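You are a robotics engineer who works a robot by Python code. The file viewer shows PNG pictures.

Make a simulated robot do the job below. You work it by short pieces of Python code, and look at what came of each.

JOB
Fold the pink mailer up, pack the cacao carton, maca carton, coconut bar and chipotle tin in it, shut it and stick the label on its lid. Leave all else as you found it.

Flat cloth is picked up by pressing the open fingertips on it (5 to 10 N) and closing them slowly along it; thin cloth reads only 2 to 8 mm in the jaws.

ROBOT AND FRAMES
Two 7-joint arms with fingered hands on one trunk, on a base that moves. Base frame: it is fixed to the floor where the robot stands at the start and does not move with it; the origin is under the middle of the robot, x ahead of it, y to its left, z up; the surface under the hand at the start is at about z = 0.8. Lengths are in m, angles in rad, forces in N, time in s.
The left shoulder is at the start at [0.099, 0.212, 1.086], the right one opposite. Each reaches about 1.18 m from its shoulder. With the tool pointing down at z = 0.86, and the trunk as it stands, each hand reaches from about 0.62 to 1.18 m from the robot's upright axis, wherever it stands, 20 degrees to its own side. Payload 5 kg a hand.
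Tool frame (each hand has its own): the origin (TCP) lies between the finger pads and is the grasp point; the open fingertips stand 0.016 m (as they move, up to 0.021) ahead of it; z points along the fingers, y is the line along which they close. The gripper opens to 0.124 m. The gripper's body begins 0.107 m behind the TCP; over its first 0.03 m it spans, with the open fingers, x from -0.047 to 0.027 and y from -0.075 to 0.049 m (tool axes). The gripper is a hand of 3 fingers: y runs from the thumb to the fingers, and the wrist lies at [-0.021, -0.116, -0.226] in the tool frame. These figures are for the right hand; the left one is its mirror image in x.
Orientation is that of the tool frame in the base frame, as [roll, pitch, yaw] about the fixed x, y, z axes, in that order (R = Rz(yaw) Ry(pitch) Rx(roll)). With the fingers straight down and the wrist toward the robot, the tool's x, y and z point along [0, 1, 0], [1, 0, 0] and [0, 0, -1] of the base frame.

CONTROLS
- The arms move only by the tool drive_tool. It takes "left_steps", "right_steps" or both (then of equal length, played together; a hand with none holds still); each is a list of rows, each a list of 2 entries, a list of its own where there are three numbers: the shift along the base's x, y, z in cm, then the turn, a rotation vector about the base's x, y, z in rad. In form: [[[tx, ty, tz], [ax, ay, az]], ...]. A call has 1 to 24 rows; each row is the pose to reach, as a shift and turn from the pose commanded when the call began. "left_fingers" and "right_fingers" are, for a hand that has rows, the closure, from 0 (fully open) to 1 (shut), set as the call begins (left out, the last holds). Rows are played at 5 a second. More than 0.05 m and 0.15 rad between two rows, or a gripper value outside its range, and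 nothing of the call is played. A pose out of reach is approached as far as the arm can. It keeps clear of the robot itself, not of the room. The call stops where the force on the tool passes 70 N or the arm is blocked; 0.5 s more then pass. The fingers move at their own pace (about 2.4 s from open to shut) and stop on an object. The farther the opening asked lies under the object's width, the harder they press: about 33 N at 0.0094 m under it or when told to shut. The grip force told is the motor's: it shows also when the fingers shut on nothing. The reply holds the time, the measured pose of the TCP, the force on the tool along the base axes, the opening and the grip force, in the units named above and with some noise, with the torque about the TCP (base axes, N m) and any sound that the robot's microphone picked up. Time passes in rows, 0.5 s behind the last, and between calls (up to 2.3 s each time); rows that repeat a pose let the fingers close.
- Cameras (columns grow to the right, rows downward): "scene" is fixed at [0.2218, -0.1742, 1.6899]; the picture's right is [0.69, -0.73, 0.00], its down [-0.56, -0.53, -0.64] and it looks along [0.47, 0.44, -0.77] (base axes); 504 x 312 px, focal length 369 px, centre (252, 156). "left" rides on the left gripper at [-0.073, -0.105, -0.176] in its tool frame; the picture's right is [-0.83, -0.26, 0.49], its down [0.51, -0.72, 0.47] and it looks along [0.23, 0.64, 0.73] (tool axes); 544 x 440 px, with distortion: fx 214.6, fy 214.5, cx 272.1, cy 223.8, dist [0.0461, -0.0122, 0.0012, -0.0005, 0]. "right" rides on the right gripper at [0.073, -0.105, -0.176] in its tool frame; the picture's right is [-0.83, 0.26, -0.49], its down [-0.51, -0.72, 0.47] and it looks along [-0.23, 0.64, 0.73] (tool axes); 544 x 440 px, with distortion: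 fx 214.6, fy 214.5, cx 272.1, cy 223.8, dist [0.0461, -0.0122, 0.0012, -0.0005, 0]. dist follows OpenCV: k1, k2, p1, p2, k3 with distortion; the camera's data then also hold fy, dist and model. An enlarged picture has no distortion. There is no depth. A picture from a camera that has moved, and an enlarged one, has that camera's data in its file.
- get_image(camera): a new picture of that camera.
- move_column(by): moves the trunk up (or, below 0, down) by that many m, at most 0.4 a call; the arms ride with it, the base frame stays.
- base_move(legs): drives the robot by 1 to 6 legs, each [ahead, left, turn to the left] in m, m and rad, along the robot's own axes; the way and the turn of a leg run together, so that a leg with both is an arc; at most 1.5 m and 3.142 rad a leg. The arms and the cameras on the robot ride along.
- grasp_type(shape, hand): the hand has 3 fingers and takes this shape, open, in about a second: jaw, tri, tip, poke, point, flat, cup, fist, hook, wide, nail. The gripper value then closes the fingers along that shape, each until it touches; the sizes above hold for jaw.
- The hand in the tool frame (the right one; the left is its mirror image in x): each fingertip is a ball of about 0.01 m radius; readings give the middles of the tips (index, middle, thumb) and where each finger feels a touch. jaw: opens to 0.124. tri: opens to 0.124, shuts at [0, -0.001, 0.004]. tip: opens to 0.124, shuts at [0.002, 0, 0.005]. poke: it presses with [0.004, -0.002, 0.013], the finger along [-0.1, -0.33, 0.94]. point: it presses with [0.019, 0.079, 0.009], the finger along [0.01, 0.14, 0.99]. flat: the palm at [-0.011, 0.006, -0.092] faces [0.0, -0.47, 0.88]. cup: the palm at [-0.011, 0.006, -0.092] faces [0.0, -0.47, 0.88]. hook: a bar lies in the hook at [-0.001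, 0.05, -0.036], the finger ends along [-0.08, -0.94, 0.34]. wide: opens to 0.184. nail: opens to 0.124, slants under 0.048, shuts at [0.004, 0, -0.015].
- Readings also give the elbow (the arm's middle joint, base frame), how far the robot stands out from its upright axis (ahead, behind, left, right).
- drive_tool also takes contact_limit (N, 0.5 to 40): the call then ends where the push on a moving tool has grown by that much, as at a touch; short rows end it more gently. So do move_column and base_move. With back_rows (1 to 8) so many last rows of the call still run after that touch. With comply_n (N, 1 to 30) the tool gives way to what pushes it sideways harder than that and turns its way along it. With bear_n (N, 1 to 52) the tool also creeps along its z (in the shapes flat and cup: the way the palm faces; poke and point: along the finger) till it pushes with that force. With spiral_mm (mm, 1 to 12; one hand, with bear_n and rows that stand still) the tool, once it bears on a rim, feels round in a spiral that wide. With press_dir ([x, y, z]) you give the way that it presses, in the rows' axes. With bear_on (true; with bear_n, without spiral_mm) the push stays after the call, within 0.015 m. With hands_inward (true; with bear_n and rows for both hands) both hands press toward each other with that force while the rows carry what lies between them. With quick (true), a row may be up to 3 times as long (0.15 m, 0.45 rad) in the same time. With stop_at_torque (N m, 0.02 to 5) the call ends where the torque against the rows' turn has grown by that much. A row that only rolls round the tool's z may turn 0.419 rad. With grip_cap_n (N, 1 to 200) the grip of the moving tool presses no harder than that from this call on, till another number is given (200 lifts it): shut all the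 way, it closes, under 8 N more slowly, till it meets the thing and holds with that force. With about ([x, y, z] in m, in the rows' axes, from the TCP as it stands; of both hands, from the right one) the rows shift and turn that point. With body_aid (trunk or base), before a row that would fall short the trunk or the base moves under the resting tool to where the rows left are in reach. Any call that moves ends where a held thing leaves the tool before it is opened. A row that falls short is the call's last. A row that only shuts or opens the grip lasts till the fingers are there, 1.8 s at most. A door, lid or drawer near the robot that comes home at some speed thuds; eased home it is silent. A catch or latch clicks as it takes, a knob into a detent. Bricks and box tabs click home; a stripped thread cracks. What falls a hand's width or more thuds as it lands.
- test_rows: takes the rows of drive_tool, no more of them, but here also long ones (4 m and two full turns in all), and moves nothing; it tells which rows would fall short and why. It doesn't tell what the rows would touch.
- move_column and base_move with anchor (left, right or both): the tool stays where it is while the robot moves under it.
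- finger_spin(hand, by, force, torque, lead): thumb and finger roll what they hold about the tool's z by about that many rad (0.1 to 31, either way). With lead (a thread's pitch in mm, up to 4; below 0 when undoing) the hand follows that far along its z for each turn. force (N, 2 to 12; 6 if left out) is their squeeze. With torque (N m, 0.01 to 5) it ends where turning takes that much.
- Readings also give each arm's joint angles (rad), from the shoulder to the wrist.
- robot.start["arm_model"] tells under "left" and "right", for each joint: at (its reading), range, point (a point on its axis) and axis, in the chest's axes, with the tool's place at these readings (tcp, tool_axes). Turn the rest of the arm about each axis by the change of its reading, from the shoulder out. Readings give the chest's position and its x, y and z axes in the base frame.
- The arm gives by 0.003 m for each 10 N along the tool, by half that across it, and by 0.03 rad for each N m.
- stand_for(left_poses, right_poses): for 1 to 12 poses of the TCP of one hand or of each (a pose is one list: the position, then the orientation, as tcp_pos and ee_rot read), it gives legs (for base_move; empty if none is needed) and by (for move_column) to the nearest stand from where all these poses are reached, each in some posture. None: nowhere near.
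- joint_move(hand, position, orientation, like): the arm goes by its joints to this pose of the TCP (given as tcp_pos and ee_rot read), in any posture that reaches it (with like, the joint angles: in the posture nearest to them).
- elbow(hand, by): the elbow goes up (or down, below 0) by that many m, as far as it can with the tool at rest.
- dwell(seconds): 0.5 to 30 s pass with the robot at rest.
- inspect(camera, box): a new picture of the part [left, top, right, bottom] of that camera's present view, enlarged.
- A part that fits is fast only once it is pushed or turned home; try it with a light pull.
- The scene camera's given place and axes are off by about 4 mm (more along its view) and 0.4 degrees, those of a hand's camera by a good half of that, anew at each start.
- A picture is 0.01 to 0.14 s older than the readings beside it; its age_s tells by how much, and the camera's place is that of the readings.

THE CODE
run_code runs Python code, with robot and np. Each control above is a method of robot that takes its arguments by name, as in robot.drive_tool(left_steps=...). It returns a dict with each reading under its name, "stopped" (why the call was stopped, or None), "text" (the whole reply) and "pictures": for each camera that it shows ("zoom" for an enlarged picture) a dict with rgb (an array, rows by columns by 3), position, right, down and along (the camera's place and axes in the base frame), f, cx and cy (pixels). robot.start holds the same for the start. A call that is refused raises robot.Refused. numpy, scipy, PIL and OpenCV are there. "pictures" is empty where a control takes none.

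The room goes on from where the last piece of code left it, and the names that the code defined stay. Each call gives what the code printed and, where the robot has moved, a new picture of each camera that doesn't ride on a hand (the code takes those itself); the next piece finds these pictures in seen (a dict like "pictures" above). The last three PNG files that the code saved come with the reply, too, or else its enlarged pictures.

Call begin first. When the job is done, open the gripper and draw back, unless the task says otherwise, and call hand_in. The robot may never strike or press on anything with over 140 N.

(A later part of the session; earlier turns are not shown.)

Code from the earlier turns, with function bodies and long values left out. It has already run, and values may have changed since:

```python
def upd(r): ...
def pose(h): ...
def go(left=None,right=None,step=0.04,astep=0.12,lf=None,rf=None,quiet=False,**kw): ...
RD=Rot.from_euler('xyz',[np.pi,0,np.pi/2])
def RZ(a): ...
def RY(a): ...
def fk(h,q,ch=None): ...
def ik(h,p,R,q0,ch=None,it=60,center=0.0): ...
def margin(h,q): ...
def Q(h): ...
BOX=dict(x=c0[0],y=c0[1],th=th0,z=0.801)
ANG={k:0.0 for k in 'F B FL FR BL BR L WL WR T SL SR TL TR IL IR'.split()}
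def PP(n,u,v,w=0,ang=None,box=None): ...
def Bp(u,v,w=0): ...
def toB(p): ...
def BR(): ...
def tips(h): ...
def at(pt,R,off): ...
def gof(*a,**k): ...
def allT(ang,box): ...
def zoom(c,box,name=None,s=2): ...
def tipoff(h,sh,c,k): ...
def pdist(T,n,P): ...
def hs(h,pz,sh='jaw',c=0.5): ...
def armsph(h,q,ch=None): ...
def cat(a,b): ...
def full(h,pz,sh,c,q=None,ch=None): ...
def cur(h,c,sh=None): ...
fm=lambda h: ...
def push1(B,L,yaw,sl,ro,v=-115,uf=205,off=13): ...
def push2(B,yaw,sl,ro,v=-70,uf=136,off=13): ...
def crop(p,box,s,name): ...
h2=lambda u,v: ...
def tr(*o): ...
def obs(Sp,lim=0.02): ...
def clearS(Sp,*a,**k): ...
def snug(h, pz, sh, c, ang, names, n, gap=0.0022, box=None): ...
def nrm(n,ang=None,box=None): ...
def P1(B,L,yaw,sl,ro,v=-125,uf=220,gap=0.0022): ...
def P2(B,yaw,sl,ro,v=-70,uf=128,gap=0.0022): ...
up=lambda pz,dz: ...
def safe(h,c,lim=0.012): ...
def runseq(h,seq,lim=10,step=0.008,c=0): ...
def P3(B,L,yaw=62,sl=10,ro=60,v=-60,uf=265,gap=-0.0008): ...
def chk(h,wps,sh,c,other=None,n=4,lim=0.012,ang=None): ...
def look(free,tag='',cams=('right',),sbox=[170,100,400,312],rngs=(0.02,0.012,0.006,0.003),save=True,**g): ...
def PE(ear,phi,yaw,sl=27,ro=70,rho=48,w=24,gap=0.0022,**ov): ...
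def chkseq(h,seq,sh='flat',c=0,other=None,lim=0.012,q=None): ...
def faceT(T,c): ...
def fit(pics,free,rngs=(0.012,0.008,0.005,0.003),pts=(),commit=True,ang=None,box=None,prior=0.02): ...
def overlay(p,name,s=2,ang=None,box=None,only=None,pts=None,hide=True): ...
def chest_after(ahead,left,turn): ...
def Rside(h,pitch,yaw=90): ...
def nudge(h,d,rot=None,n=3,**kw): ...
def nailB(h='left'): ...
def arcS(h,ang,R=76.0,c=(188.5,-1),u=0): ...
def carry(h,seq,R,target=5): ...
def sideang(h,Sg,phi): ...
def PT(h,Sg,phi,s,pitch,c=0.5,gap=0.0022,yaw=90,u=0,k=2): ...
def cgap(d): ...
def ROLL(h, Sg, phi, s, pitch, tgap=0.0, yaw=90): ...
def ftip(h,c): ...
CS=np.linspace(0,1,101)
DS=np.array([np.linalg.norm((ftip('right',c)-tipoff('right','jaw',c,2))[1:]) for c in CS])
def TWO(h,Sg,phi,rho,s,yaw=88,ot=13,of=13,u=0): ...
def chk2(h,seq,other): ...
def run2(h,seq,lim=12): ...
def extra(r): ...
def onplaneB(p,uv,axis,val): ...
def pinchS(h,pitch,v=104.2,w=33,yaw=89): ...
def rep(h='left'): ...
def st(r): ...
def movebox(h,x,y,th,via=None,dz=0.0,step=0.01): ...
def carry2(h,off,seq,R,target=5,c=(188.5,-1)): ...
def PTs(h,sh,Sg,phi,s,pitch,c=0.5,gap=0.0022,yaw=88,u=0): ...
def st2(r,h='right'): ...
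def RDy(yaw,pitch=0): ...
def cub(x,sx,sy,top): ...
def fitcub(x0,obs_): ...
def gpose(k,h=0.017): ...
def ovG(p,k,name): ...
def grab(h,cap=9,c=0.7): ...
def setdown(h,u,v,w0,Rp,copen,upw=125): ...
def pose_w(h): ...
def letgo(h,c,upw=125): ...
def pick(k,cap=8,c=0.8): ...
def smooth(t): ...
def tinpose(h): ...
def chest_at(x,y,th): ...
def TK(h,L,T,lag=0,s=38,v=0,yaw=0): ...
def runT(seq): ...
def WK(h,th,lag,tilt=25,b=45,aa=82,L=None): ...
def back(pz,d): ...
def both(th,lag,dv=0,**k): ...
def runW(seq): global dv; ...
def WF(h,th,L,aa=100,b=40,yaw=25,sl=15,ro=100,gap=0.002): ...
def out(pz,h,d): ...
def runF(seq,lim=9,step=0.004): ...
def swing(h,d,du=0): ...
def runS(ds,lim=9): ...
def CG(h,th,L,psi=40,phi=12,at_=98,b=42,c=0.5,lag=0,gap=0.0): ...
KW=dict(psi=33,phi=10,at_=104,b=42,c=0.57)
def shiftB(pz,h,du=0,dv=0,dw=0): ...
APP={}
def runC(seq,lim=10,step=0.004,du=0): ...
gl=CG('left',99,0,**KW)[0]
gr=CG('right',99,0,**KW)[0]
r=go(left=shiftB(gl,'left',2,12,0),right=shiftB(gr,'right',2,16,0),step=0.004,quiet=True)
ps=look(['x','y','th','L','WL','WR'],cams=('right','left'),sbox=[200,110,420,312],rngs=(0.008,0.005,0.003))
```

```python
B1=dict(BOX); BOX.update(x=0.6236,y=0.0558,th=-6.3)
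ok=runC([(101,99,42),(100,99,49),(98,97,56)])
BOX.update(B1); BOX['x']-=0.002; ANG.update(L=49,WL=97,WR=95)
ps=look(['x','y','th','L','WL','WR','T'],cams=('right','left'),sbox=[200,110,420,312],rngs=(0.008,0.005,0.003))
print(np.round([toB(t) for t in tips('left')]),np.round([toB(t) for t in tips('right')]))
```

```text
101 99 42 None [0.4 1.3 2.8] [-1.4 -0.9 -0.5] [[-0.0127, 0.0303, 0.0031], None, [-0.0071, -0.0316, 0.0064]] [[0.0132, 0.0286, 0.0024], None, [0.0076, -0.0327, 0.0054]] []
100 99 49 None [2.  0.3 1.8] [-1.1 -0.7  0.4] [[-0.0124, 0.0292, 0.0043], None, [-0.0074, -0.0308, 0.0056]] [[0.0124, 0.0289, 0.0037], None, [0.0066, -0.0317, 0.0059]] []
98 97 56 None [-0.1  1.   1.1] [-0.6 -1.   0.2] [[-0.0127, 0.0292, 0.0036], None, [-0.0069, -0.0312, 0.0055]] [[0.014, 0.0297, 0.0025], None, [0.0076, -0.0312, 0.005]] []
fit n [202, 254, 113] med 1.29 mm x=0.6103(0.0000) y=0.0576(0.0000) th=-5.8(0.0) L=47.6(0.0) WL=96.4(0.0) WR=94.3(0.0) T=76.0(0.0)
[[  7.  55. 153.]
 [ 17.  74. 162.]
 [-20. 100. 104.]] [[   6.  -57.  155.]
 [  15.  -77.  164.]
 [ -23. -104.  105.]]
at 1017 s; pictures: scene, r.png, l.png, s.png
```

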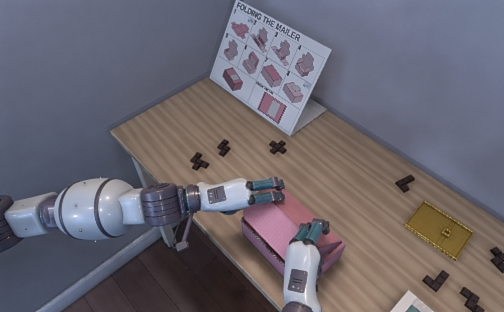

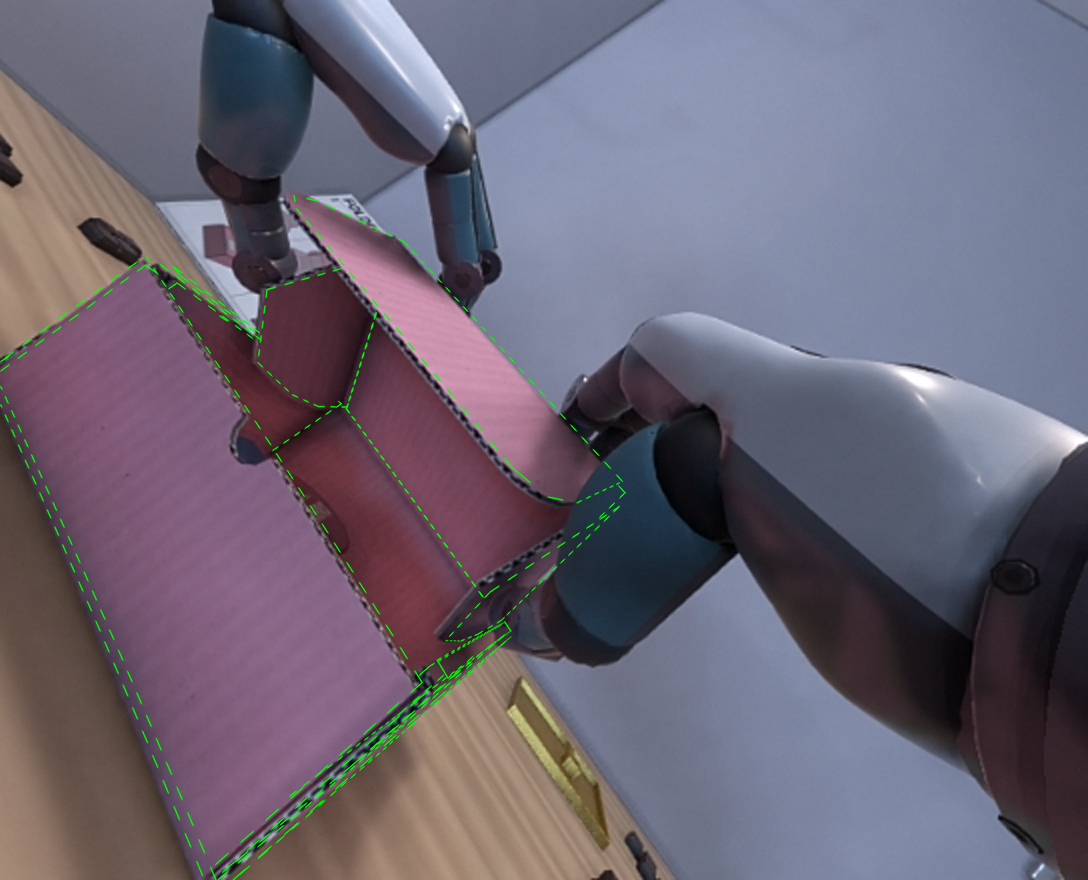

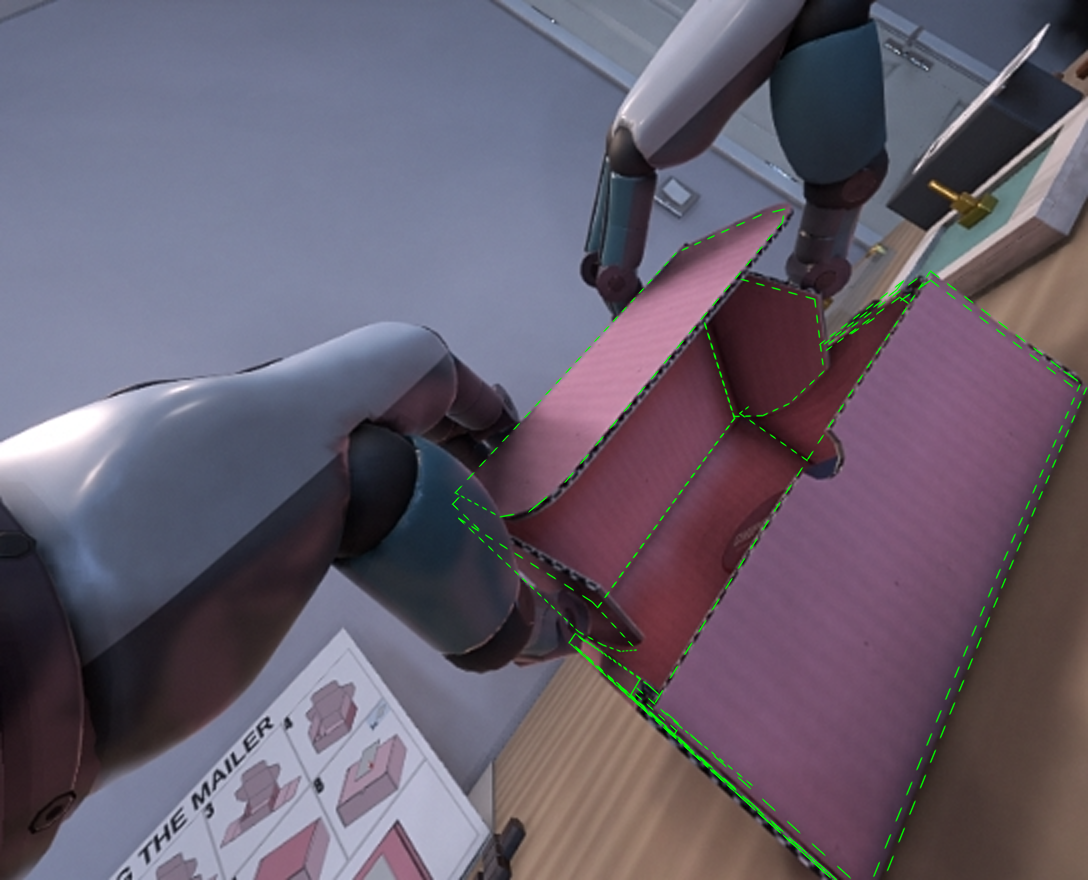

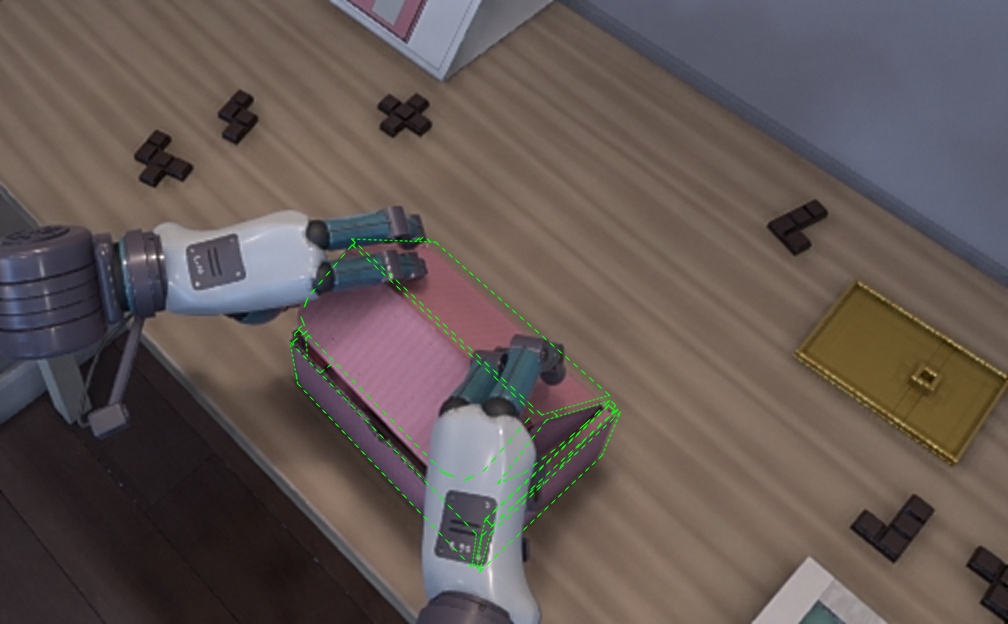

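```python
hinge=toB(PP('L',149,0,-1.5))
r=go(left=shiftB(pose('left'),'left',0,20,0),right=shiftB(pose('right'),'right',0,18,0),step=0.003,quiet=True); print(r['left_wrist_force'],r['right_wrist_force'],r.get('left_touch'),r.get('right_touch'),extra(r))
P0={h:pose(h) for h in ('left','right')}; T0={h:toB(tips(h)[0]) for h in P0}; print(T0)
for h in P0: print(clearS(hs(h,swing(h,9),'jaw',0.57),dict(ANG,L=57,WL=89,WR=89),lim=0.012))
ok=runS([4,8])
ps=look(['x','y','th','L','T'],cams=('right','left'),sbox=[200,110,420,312],rngs=(0.008,0.005,0.003),save=False,L=55,WL=88,WR=88)
ok=runS([2,-6])
ps=look(['x','y','th','L','T'],cams=('right','left'),sbox=[200,110,420,312],rngs=(0.01,0.005,0.003),L=50)
```

```text
[-0.2, -0.4, 0.1] [0.9, 0.5, 0.2] [[-0.0133, 0.029, 0.0035], None, None] [[0.0144, 0.0298, 0.0038], None, None] []
{'left': array([  7.0616,  74.9144, 154.7092]), 'right': array([  7.0933, -75.4195, 154.1424])}
L:iT -2 | WL:mT 10 | T:i1 7 | SL:tT 9 | TL:tT 9  # 
L:iT -2 | WR:mT 9 | T:i1 6 | SR:tT 10 | TR:tT 10  # 
4 None [0.3 0.  0. ] [ 1.4 -0.7  0.9] [[-0.0138, 0.029, 0.0032], None, None] [[0.013, 0.0291, 0.003], None, None] [ 13.  93. 157.] []
8 None [1.3 0.3 0.7] [-0.1  0.5  0.3] [[-0.0131, 0.0303, 0.0042], None, None] [[0.0131, 0.0277, 0.0045], None, None] [  9.  95. 153.] []
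fit n [170, 192, 111] med 1.29 mm x=0.6070(0.0001) y=0.0577(0.0001) th=-5.8(0.1) L=54.6(0.1) T=73.7(0.5)
2 None [1.1 0.1 0.4] [0.7 0.9 0.7] [[-0.0128, 0.0282, 0.0042], None, None] None [ 17.  94. 159.] []
-6 None [ 0.1 -0.5  0.2] [ 0.1 -0.5 -0.3] None None [ 29.  96. 169.] []
fit n [191, 184, 122] med 1.24 mm x=0.6072(0.0001) y=0.0593(0.0001) th=-6.3(0.1) L=41.8(0.2) T=75.2(0.4)
at 1024 s; pictures: scene, r.png, l.png, s.png
```

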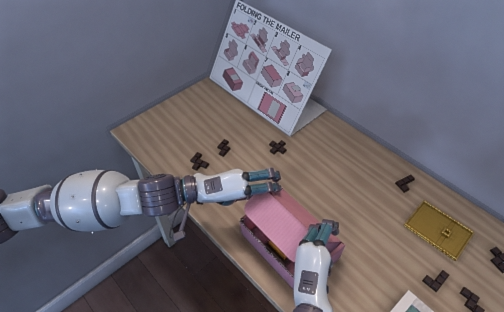

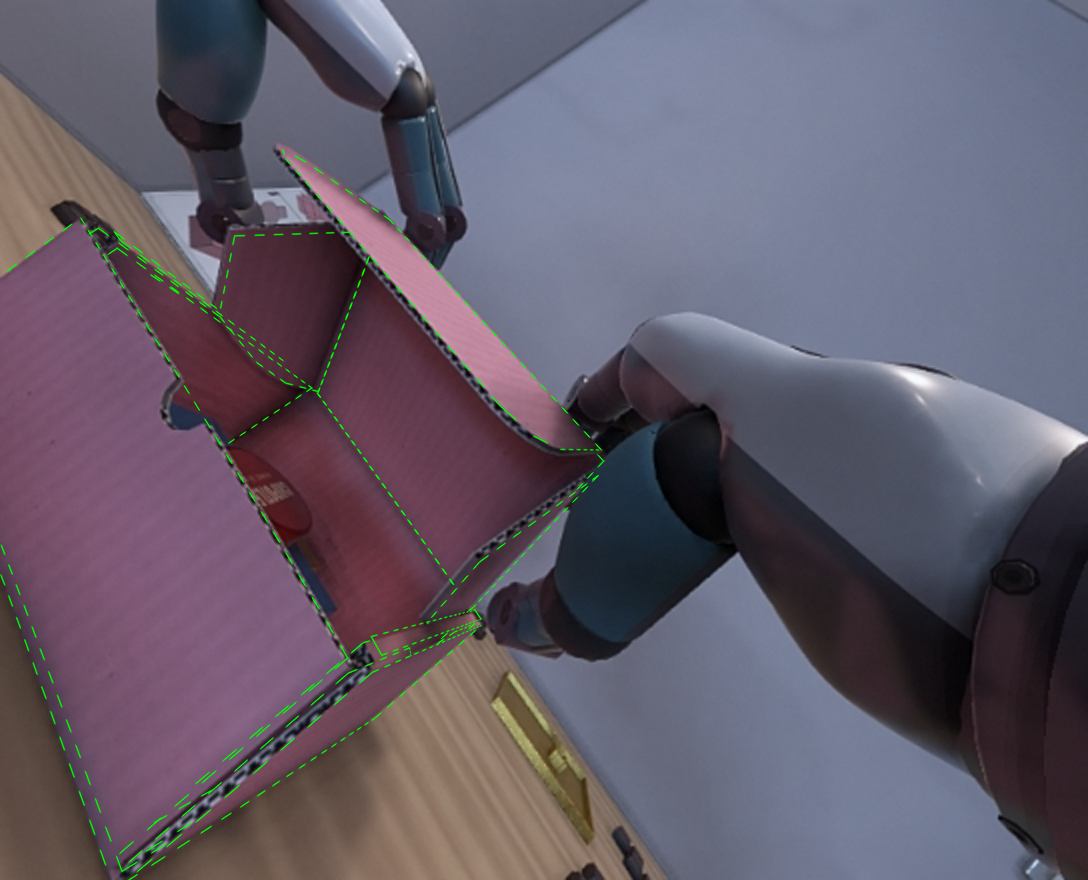

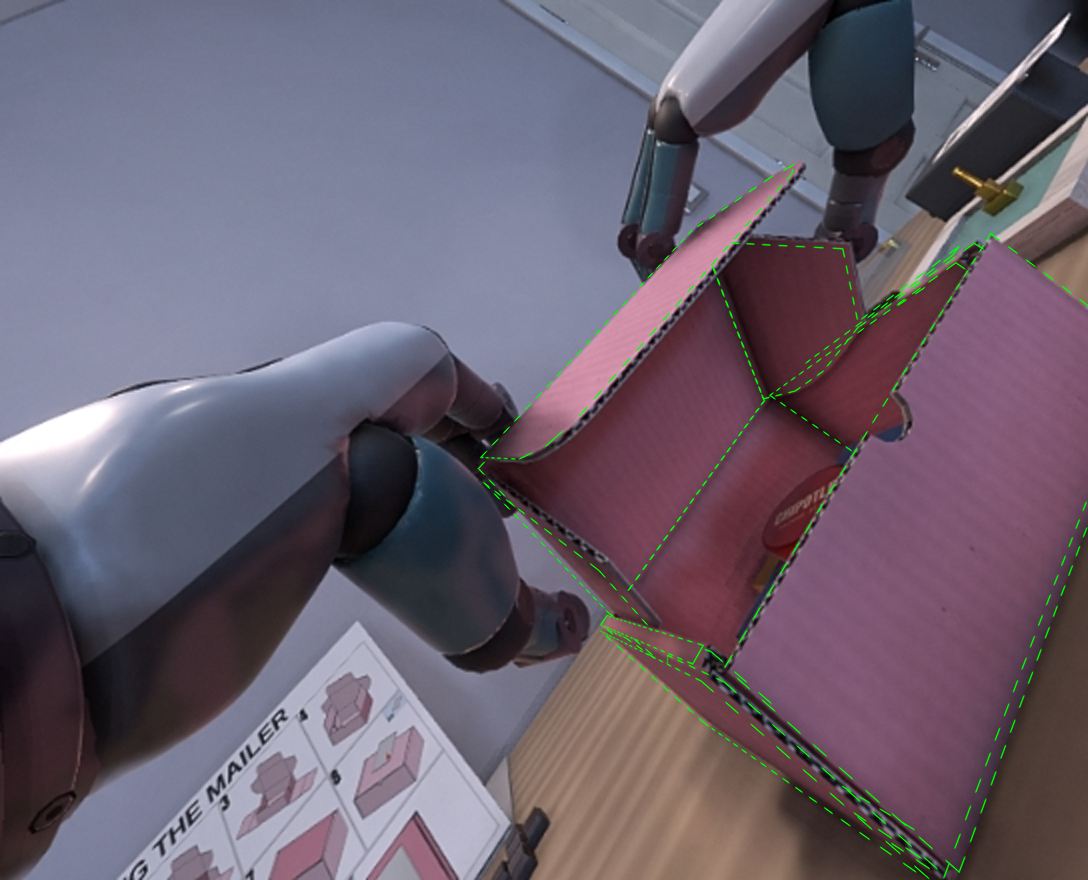

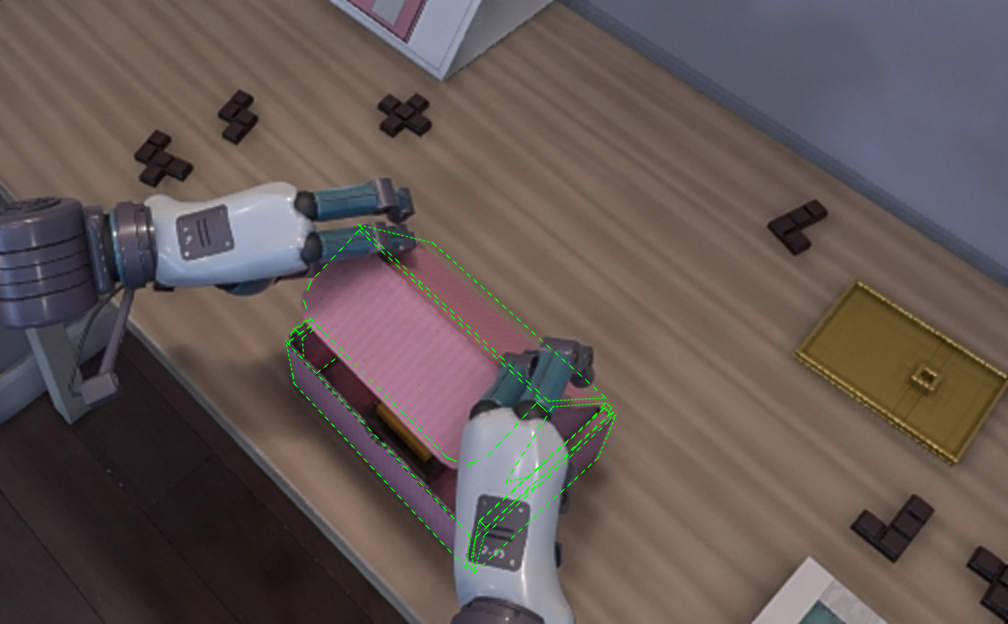

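```python
ok=runS([-14]); r=upd(robot.dwell(seconds=4))
ps=look(['x','y','th','L','T'],cams=('right','left'),sbox=[200,110,420,312],rngs=(0.01,0.005,0.003),save=False)
def TT(h,L,T,s=46,d=34,v=0,ot=11.5,of=11.5):
    a=dict(ANG,L=L,T=T)
    t=toB(PP('T',287.5+s,v,-1.5-ot+1,ang=a)); f=toB(PP('L',287.5-d,v,-1.5-of+1,ang=a))
    dd=f-t; c=float(np.interp(-np.hypot(dd[0],dd[2])/1000,-DS,CS)); dv=ftip(h,c)-tipoff(h,'jaw',c,2)
    pitch=np.degrees(np.arctan2(dd[2],dd[0])+np.arctan2(dv[2],dv[1])); R=BR()*RDy(0,pitch)
    mid=(ftip(h,c)+tipoff(h,'jaw',c,2))/2; m=(f+t)/2
    return at(Bp(m[0],v,m[2]),R,mid),a,c,pitch
Rbr=BR()*RY(10)*RZ(-85)*RD; cb=0.35
def BRC(gap=0.002):
    pz_=(Bp(90,5,52),Rbr); return snug('left',pz_,'jaw',cb,ANG,['B'],BR().apply([1,0,0]),gap)
br=BRC(); P_,R_,N_=hs('left',br,'jaw',cb); T_=allT(ANG,BOX)
print(np.round(toB(br[0])),{k:round(float((pdist(T_,'B',P_[[x[0]==k for x in N_]])-R_[[x[0]==k for x in N_]]).min()*1000),1) for k in 'imt'},clearS((P_,R_,N_),lim=0.02))
ch=chest_after(0.10,0,0)
ql,e=ik('left',*br,[1.8,0.8,-1,1.3,1.8,-1.5,-1],ch,center=0.05); print('brace',e,np.round(ql,2),'m%.2f'%margin('left',ql),np.round(fk('left',ql,ch)[2][3],2)); SL_=cat((P_,R_,N_),armsph('left',ql,ch))
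qr=Q('right')
for L_,T_2 in [(42,76),(46,86),(50,96),(55,103),(61,103),(66,102)]:
    pz_,a,c,pt=TT('right',L_,T_2); qr,e=ik('right',*pz_,qr,ch,center=0.05)
    print(L_,T_2,'c%.2f pitch %.0f e%.3f m%.2f'%(c,pt,e,margin('right',qr)),np.round(toB(pz_[0])),np.round(toB(PP('T',360,0,-3,ang=a))),clearS(cat(hs('right',pz_,'jaw',c),armsph('right',qr,ch)),a,SL_,lim=0.012))
```

```text
-14 None [ 0.9 -0.3 -0.3] [ 0.  -0.1 -0.2] None None [ 40.  91. 178.] []
fit n [172, 170, 135] med 1.33 mm x=0.6045(0.0002) y=0.0588(0.0002) th=-5.9(0.1) L=40.5(0.1) T=74.9(0.3)
[91.  5. 52.] {'i': 2.2, 'm': 25.4, 't': 2.0} B:tT 2 | L:t1 5  # 
brace 6.080683747951371e-06 [ 1.95  0.41 -1.08  0.99  1.77 -1.52 -0.88] m0.49 [0.38 0.38 1.  ]
42 76 c0.53 pitch -5 e0.000 m0.25 [-21.   2. 174.] [-81.   0. 154.] L:mT 1 | T:tT 1 | hands m0-palm 45  # 
46 86 c0.55 pitch 4 e0.000 m0.35 [-27.   2. 163.] [-79.   0. 133.] L:mT 1 | T:tT 1 | hands m1-palm 56  # 
50 96 c0.58 pitch 14 e0.000 m0.39 [-31.   2. 152.] [-74.   0. 113.] L:mT 1 | T:tT 1 | hands m1-palm 66  # 
55 103 c0.60 pitch 23 e0.000 m0.39 [-35.   2. 141.] [-69.  -0.  96.] L:mT 1 | T:tT 1 | hands m1-palm 76  # 
61 103 c0.60 pitch 29 e0.000 m0.36 [-41.   2. 129.] [-70.   0.  81.] L:mT 1 | T:tT 1 | hands m1-palm 85  # 
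66 102 c0.60 pitch 34 e0.000 m0.34 [-45.   2. 119.] [-71.   0.  69.] F:tT 9 | L:mT 1 | T:tT 1 | hands m1-palm 92  #
at 1030 s; pictures: scene, 1114_zoom.png
```

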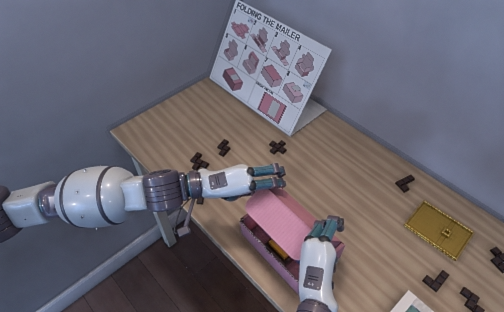

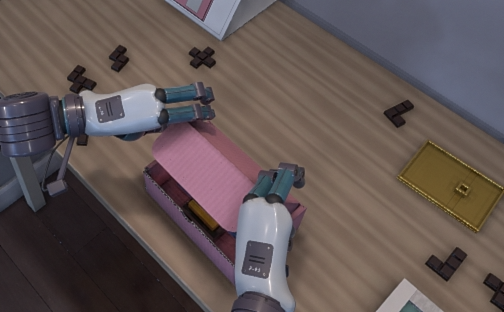

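```python
l=pose('left'); r_=pose('right')
r=gof(left=[shiftB(l,'left',0,30,25),(Bp(-60,170,250),BR()*RDy(-60,15))],right=[shiftB(r_,'right',0,30,25),(Bp(-110,-90,270),BR()*RDy(10,15))],step=0.02,astep=0.1,quiet=True); print(r['stopped'],r['left_elbow'],r['right_elbow'],extra(r))
r=upd(robot.base_move(legs=[[0.10,0,0]])); print(r['robot x, y, heading'],r['left_elbow'],r['stopped'],np.round(toB(pose('left')[0])),np.round(toB(pose('right')[0])))
ps=look(['x','y','th','L','T','B'],cams=('right','left'),sbox=[200,110,420,312],rngs=(0.008,0.005,0.003))
br=BRC()
WB=[(Bp(95,60,200),Rbr),(br[0]+BR().apply([0.012,0,0.09]),Rbr),(br[0]+BR().apply([0.008,0,0]),Rbr)]
chk('left',WB,'jaw',cb,other=cur('right',0.57),n=3,lim=0.015)
```

```text
None [0.1592, 0.6281, 1.1056] [0.1578, -0.4173, 1.0648] []
[-0.2022, 0.0746, -0.113] [0.2587, 0.6142, 1.1011] None [ 39. 169. 251.] [-11. -92. 271.]
fit n [235, 243, 96] med 0.91 mm x=0.6080(0.0001) y=0.0586(0.0001) th=-5.7(0.0) L=33.2(0.2) T=81.3(0.3) B=94.0(0.1)
[ 56. 133. 234.] hands i1-iT 150  #  m0.76
[ 75.  96. 217.] hands i0-iT 120  #  m0.60
[ 95.  60. 200.] hands i0-iT 100  #  m0.42
[ 96.  42. 181.] hands i0-iT 94  #  m0.45
[ 97.  23. 161.] hands palm-iT 87  #  m0.49
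[ 98.   5. 142.] hands palm-iT 82  #  m0.52
[ 96.   5. 112.] hands palm-iT 95  #  m0.55
[95.  5. 82.] B:iT 13 | L:iT 13 | hands palm-iT 112  #  m0.58
[94.  5. 52.] B:iT 10 | hands palm-iT 133  #  m0.61
at 1034 s; pictures: scene, r.png, l.png, s.png
```

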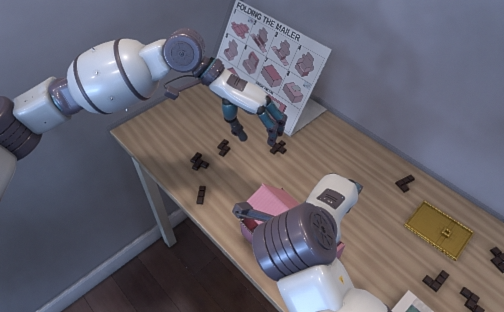

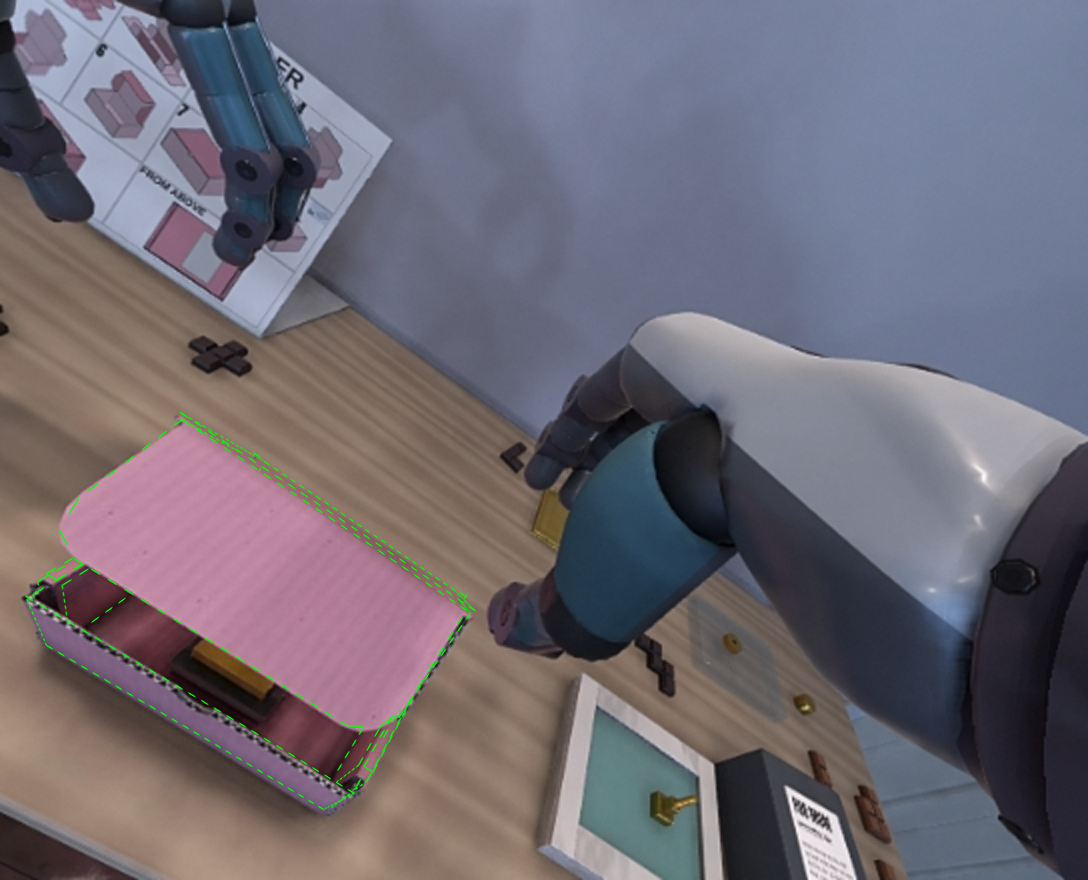

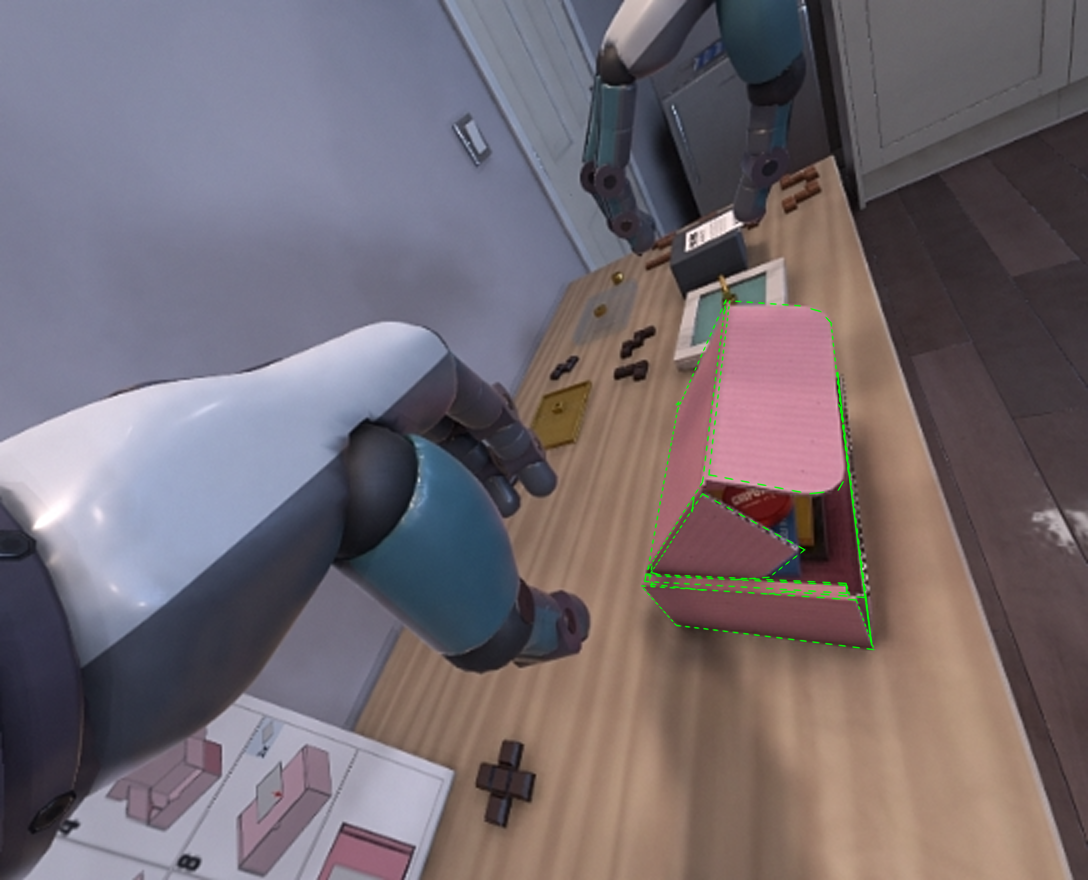

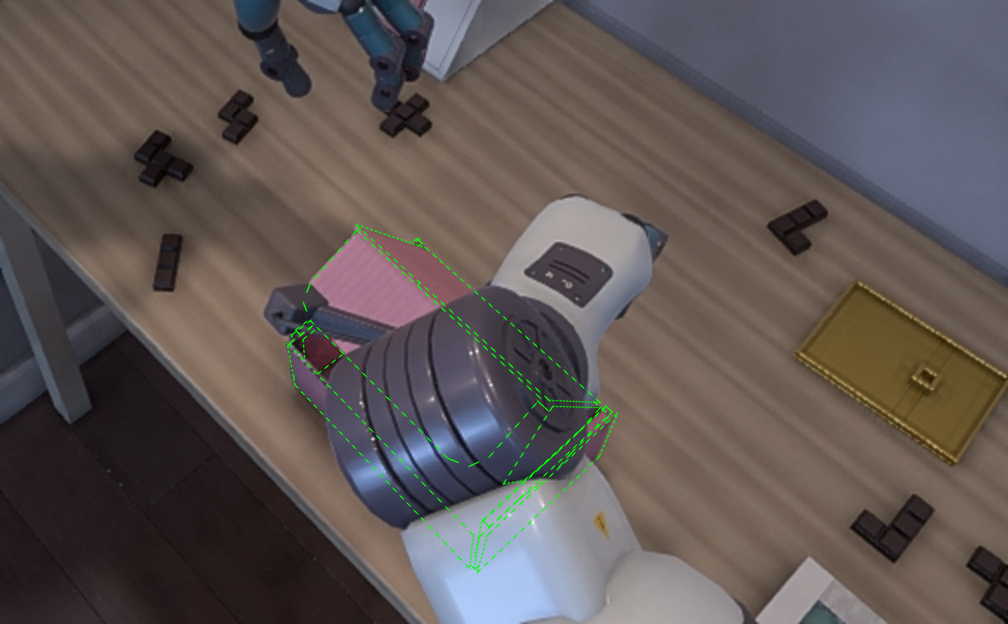

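```python
ANG.update(B=92,L=36,F=84)
fit(ps,['x','y','th','L','T','F'],rngs=(0.004,0.003,0.002))
br=BRC()
WB=[(Bp(95,60,200),Rbr),(br[0]+BR().apply([0.012,0,0.09]),Rbr),(br[0]+BR().apply([0.008,0,0]),Rbr)]
r=gof(left=WB,lf=cb,step=0.018,astep=0.08,quiet=True); print(r['stopped'],r['left_elbow'],r['left_wrist_force'],r.get('left_touch'),extra(r))
r=go(left=br,step=0.002,quiet=True); print(r['left_wrist_force'],r.get('left_touch'),np.round([toB(t) for t in tips('left')]))
pz_,a,c,pt=TT('right',ANG['L'],ANG['T']); print(c,pt)
pre=(pz_[0]-pz_[1].apply([0,0,0.035]),pz_[1])
chk('right',[pre],'jaw',c-0.04,other=cur('left',cb),n=3,lim=0.02)
oth=cur('left',cb); q=Q('right')
for L_,T_2 in [(36,80),(41,90),(46,100),(51,108),(57,109),(62,108)]:
    pz_,a,c,pt=TT('right',L_,T_2); Sp,q=full('right',pz_,'jaw',c,q)
    print(L_,T_2,'c%.2f pitch %.0f m%.2f'%(c,pt,margin('right',q)),np.round(toB(pz_[0])),np.round(toB(PP('T',360,0,-3,ang=a))),clearS(Sp,a,oth,lim=0.012))
```

```text
fit n [227, 240, 95] med 0.86 mm x=0.6074(0.0000) y=0.0584(0.0000) th=-5.9(0.0) L=36.1(0.0) T=81.0(0.0) F=85.8(0.0)
None [0.3882, 0.391, 1.0513] [-0.5, 0.0, 0.2] None []
[0.5, 0.0, -0.4] [None, None, [-0.0095, -0.0518, 0.0054]] [[ 82. -45.  49.]
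 [106. -42.  45.]
 [ 83.  57.  50.]]
0.5428524390440632 -4.498514664060053
[-16. -60. 250.] hands iT-palm 96  #  m0.34
[-18. -29. 230.] hands iT-palm 72  #  m0.26
[-20.   2. 210.] hands i1-palm 54  #  m0.20
36 80 c0.54 pitch -5 m0.22 [-23.   2. 176.] [-82.   0. 155.] L:mT 1 | T:tT 1 | hands m0-palm 45  # 
41 90 c0.56 pitch 6 m0.27 [-30.   2. 163.] [-81.   0. 131.] L:mT 1 | T:tT 1 | hands m1-palm 57  # 
46 100 c0.59 pitch 17 m0.31 [-35.   2. 151.] [-75.   0. 110.] L:mT 1 | T:tT 1 | hands m1-palm 69  # 
51 108 c0.62 pitch 27 m0.33 [-39.   2. 140.] [-68.   0.  93.] L:mT 1 | T:tT 1 | hands m1-palm 79  # 
57 109 c0.62 pitch 33 m0.33 [-44.   2. 128.] [-68.   0.  78.] L:mT 1 | T:tT 1 | hands m1-palm 88  # 
62 108 c0.62 pitch 38 m0.33 [-49.   2. 118.] [-69.   0.  67.] F:tT 6 | L:mT 1 | T:tT 1 | hands m2-palm 95  #
at 1040 s; pictures: scene
```

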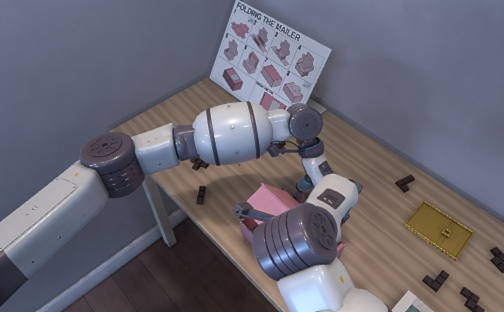

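```python
pz_,a,c,pt=TT('right',36,80)
r=gof(right=pre,rf=c-0.03,step=0.018,astep=0.08,quiet=True); print(r['stopped'],r['right_elbow'],extra(r))
def runTT(seq,lim=10):
    for L_,T_2 in seq:
        pz_,a,c,pt=TT('right',L_,T_2)
        r=go(right=pz_,rf=c,step=0.004,astep=0.04,quiet=True); Fl=BR().inv().apply(r['left_wrist_force']); Fr=BR().inv().apply(r['right_wrist_force'])
        print(L_,T_2,r['stopped'],'R',Fr.round(1),'L',Fl.round(1),r['right_grip_width'],r.get('right_touch'),r.get('left_touch'),extra(r))
        if r['stopped'] or max(np.linalg.norm(Fl),np.linalg.norm(Fr))>lim: return False
    return True
ok=runTT([(36,80),(41,90),(46,100),(50,108)])
ANG.update(L=50,T=106)
ps=look(['x','y','th','L','T'],cams=('right','left'),sbox=[200,110,420,312],rngs=(0.008,0.005,0.003))
```

```text
None [0.3203, -0.3151, 1.0643] []
36 80 None R [-0.6  0.4 -0.4] L [-0.2 -0.   0.4] 0.0576 [None, None, [-0.0002, -0.0337, 0.0116]] None []
41 90 None R [-0.3 -0.   1.2] L [1.1 0.2 0.7] 0.0553 [None, None, [-0.0004, -0.0335, 0.0108]] None []
46 100 None R [-1.5 -0.4  2.3] L [-0.2  0.3  0.5] 0.0519 [None, None, [-0.0001, -0.0311, 0.0111]] [None, None, [-0.0095, -0.0514, 0.0065]] []
50 108 None R [-1.4 -1.3  3. ] L [1.5 0.4 0.1] 0.0442 [[0.0085, 0.0238, 0.0091], [-0.0156, 0.0244, 0.0089], [-0.0003, -0.0259, 0.0104]] [None, None, [-0.0098, -0.0524, 0.0063]] []
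fit n [123, 50, 113] med 0.81 mm x=0.6072(0.0001) y=0.0601(0.0002) th=-5.9(0.1) L=49.1(0.1) T=107.5(0.6)
at 1048 s; pictures: scene, r.png, l.png, s.png
```

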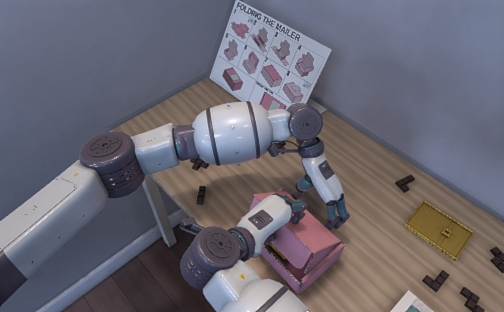

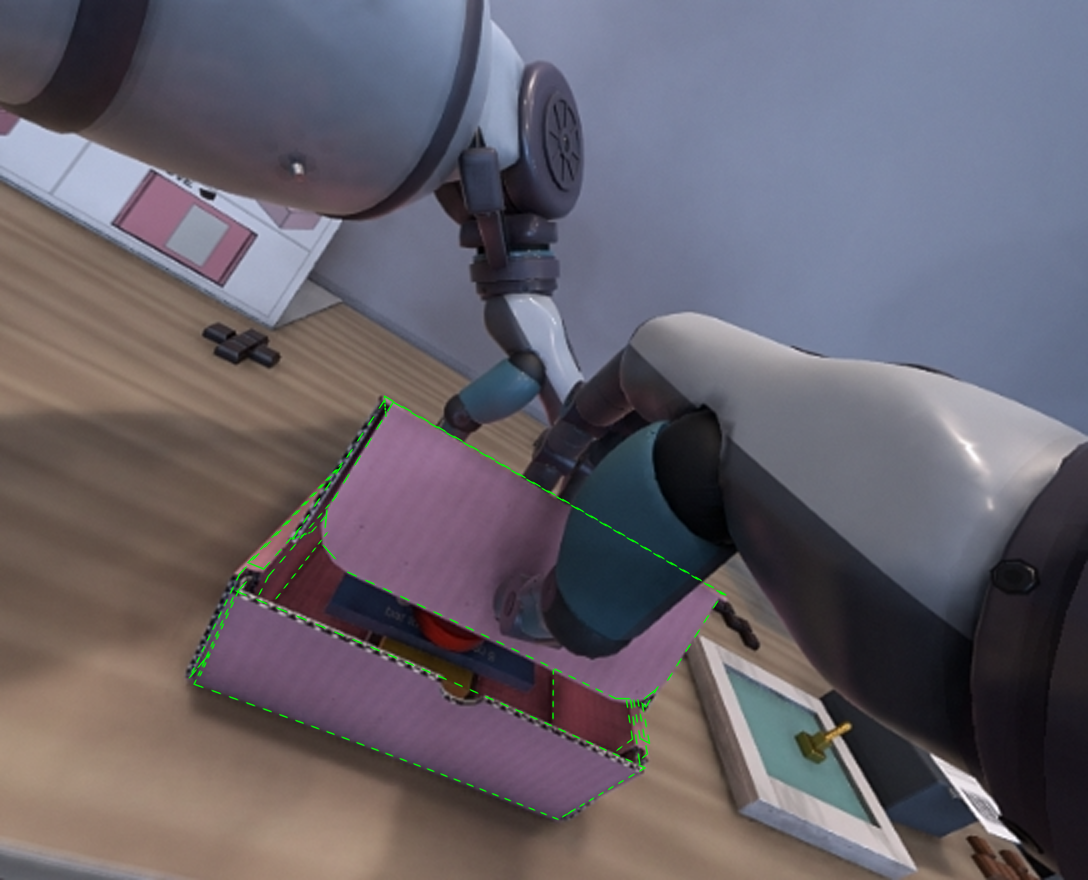

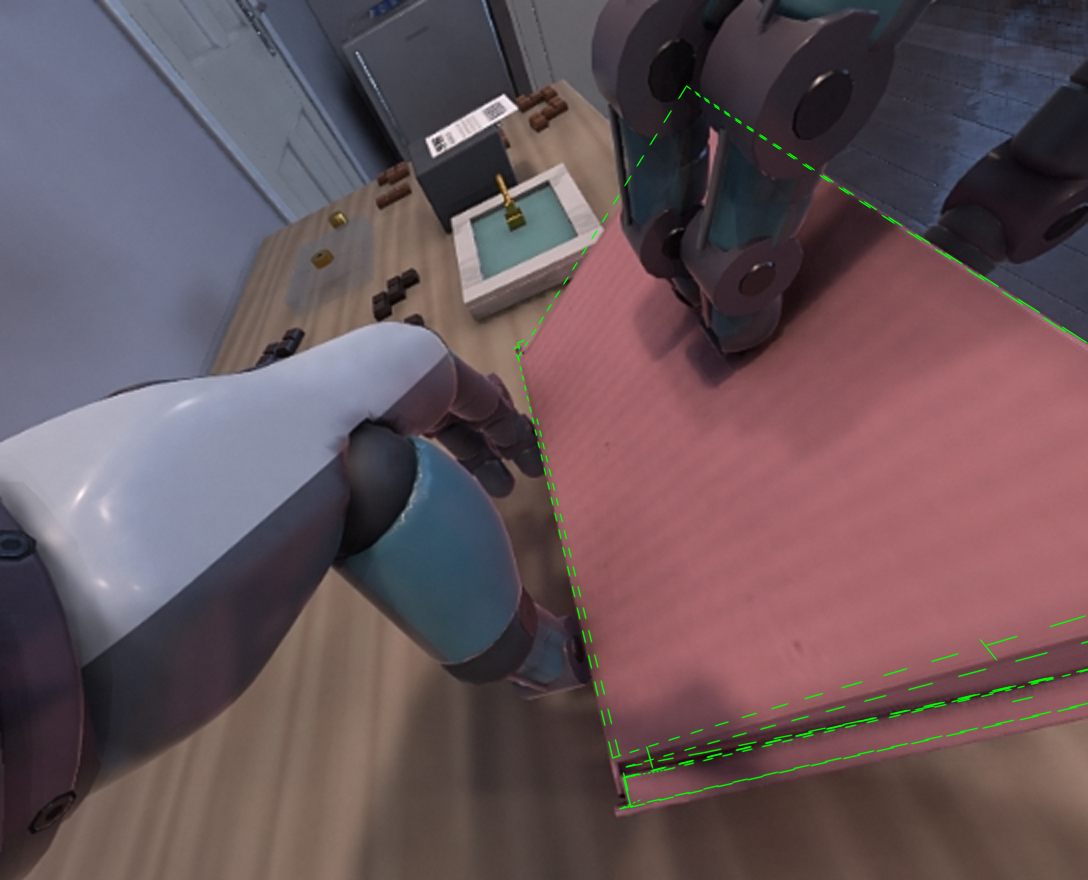

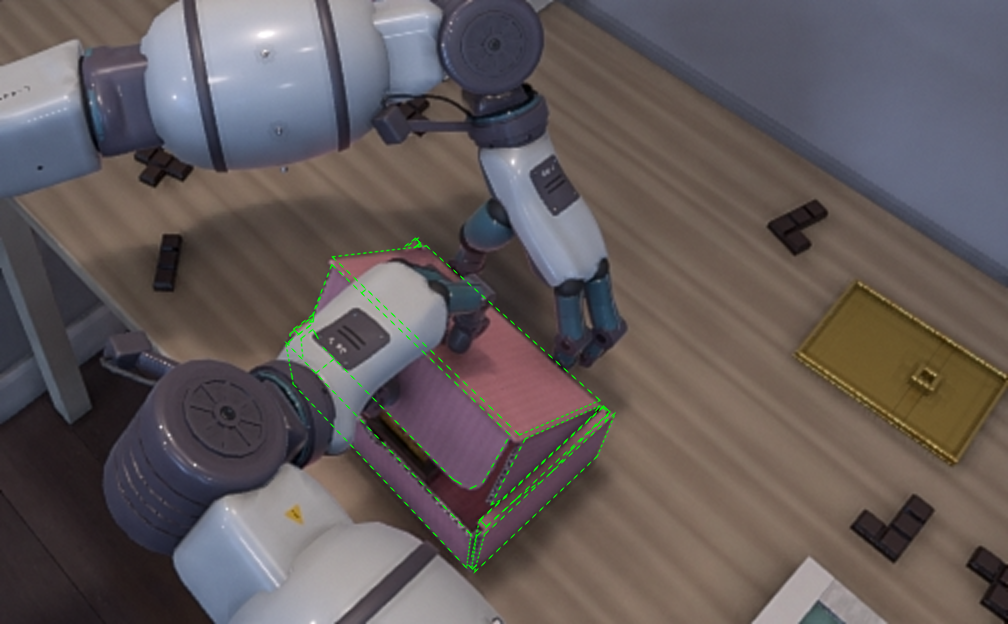

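```python
print(toB(PP('T',360,0,-3)),toB(PP('F',-149.5,0,0)))
ok=runTT([(54,109),(58,109),(62,108)])
ANG.update(L=61,T=107)
pr=zoom('right',[80,170,380,420],'c.png'); pz=zoom('scene',[240,170,360,300],'a.png')
print(np.round([toB(t) for t in tips('right')]))
```

```text
[-68.1736   0.      98.086 ] [-77.2166  -0.      77.7902]
54 109 None R [-2.  -0.1  1.6] L [-0.2  0.9 -0.9] 0.0462 [None, [-0.016, 0.0243, 0.0092], [-0.0001, -0.0268, 0.01]] [None, None, [-0.0105, -0.052, 0.0052]] []
58 109 None R [-2.  -0.6  2.9] L [ 0.8 -0.4  1.1] 0.0462 [None, [-0.0156, 0.0236, 0.0087], [0.0004, -0.027, 0.0098]] [None, None, [-0.01, -0.0525, 0.0064]] []
62 108 None R [-1.5 -1.   2.8] L [ 0.   0.  -0.1] 0.0464 [None, [-0.0157, 0.0238, 0.009], [0.0011, -0.0276, 0.0101]] [None, None, [-0.0105, -0.0515, 0.0056]] []
[[-20.  10. 134.]
 [-20. -14. 133.]
 [-74.   2.  94.]]
at 1051 s; pictures: scene, c.png, a.png
```

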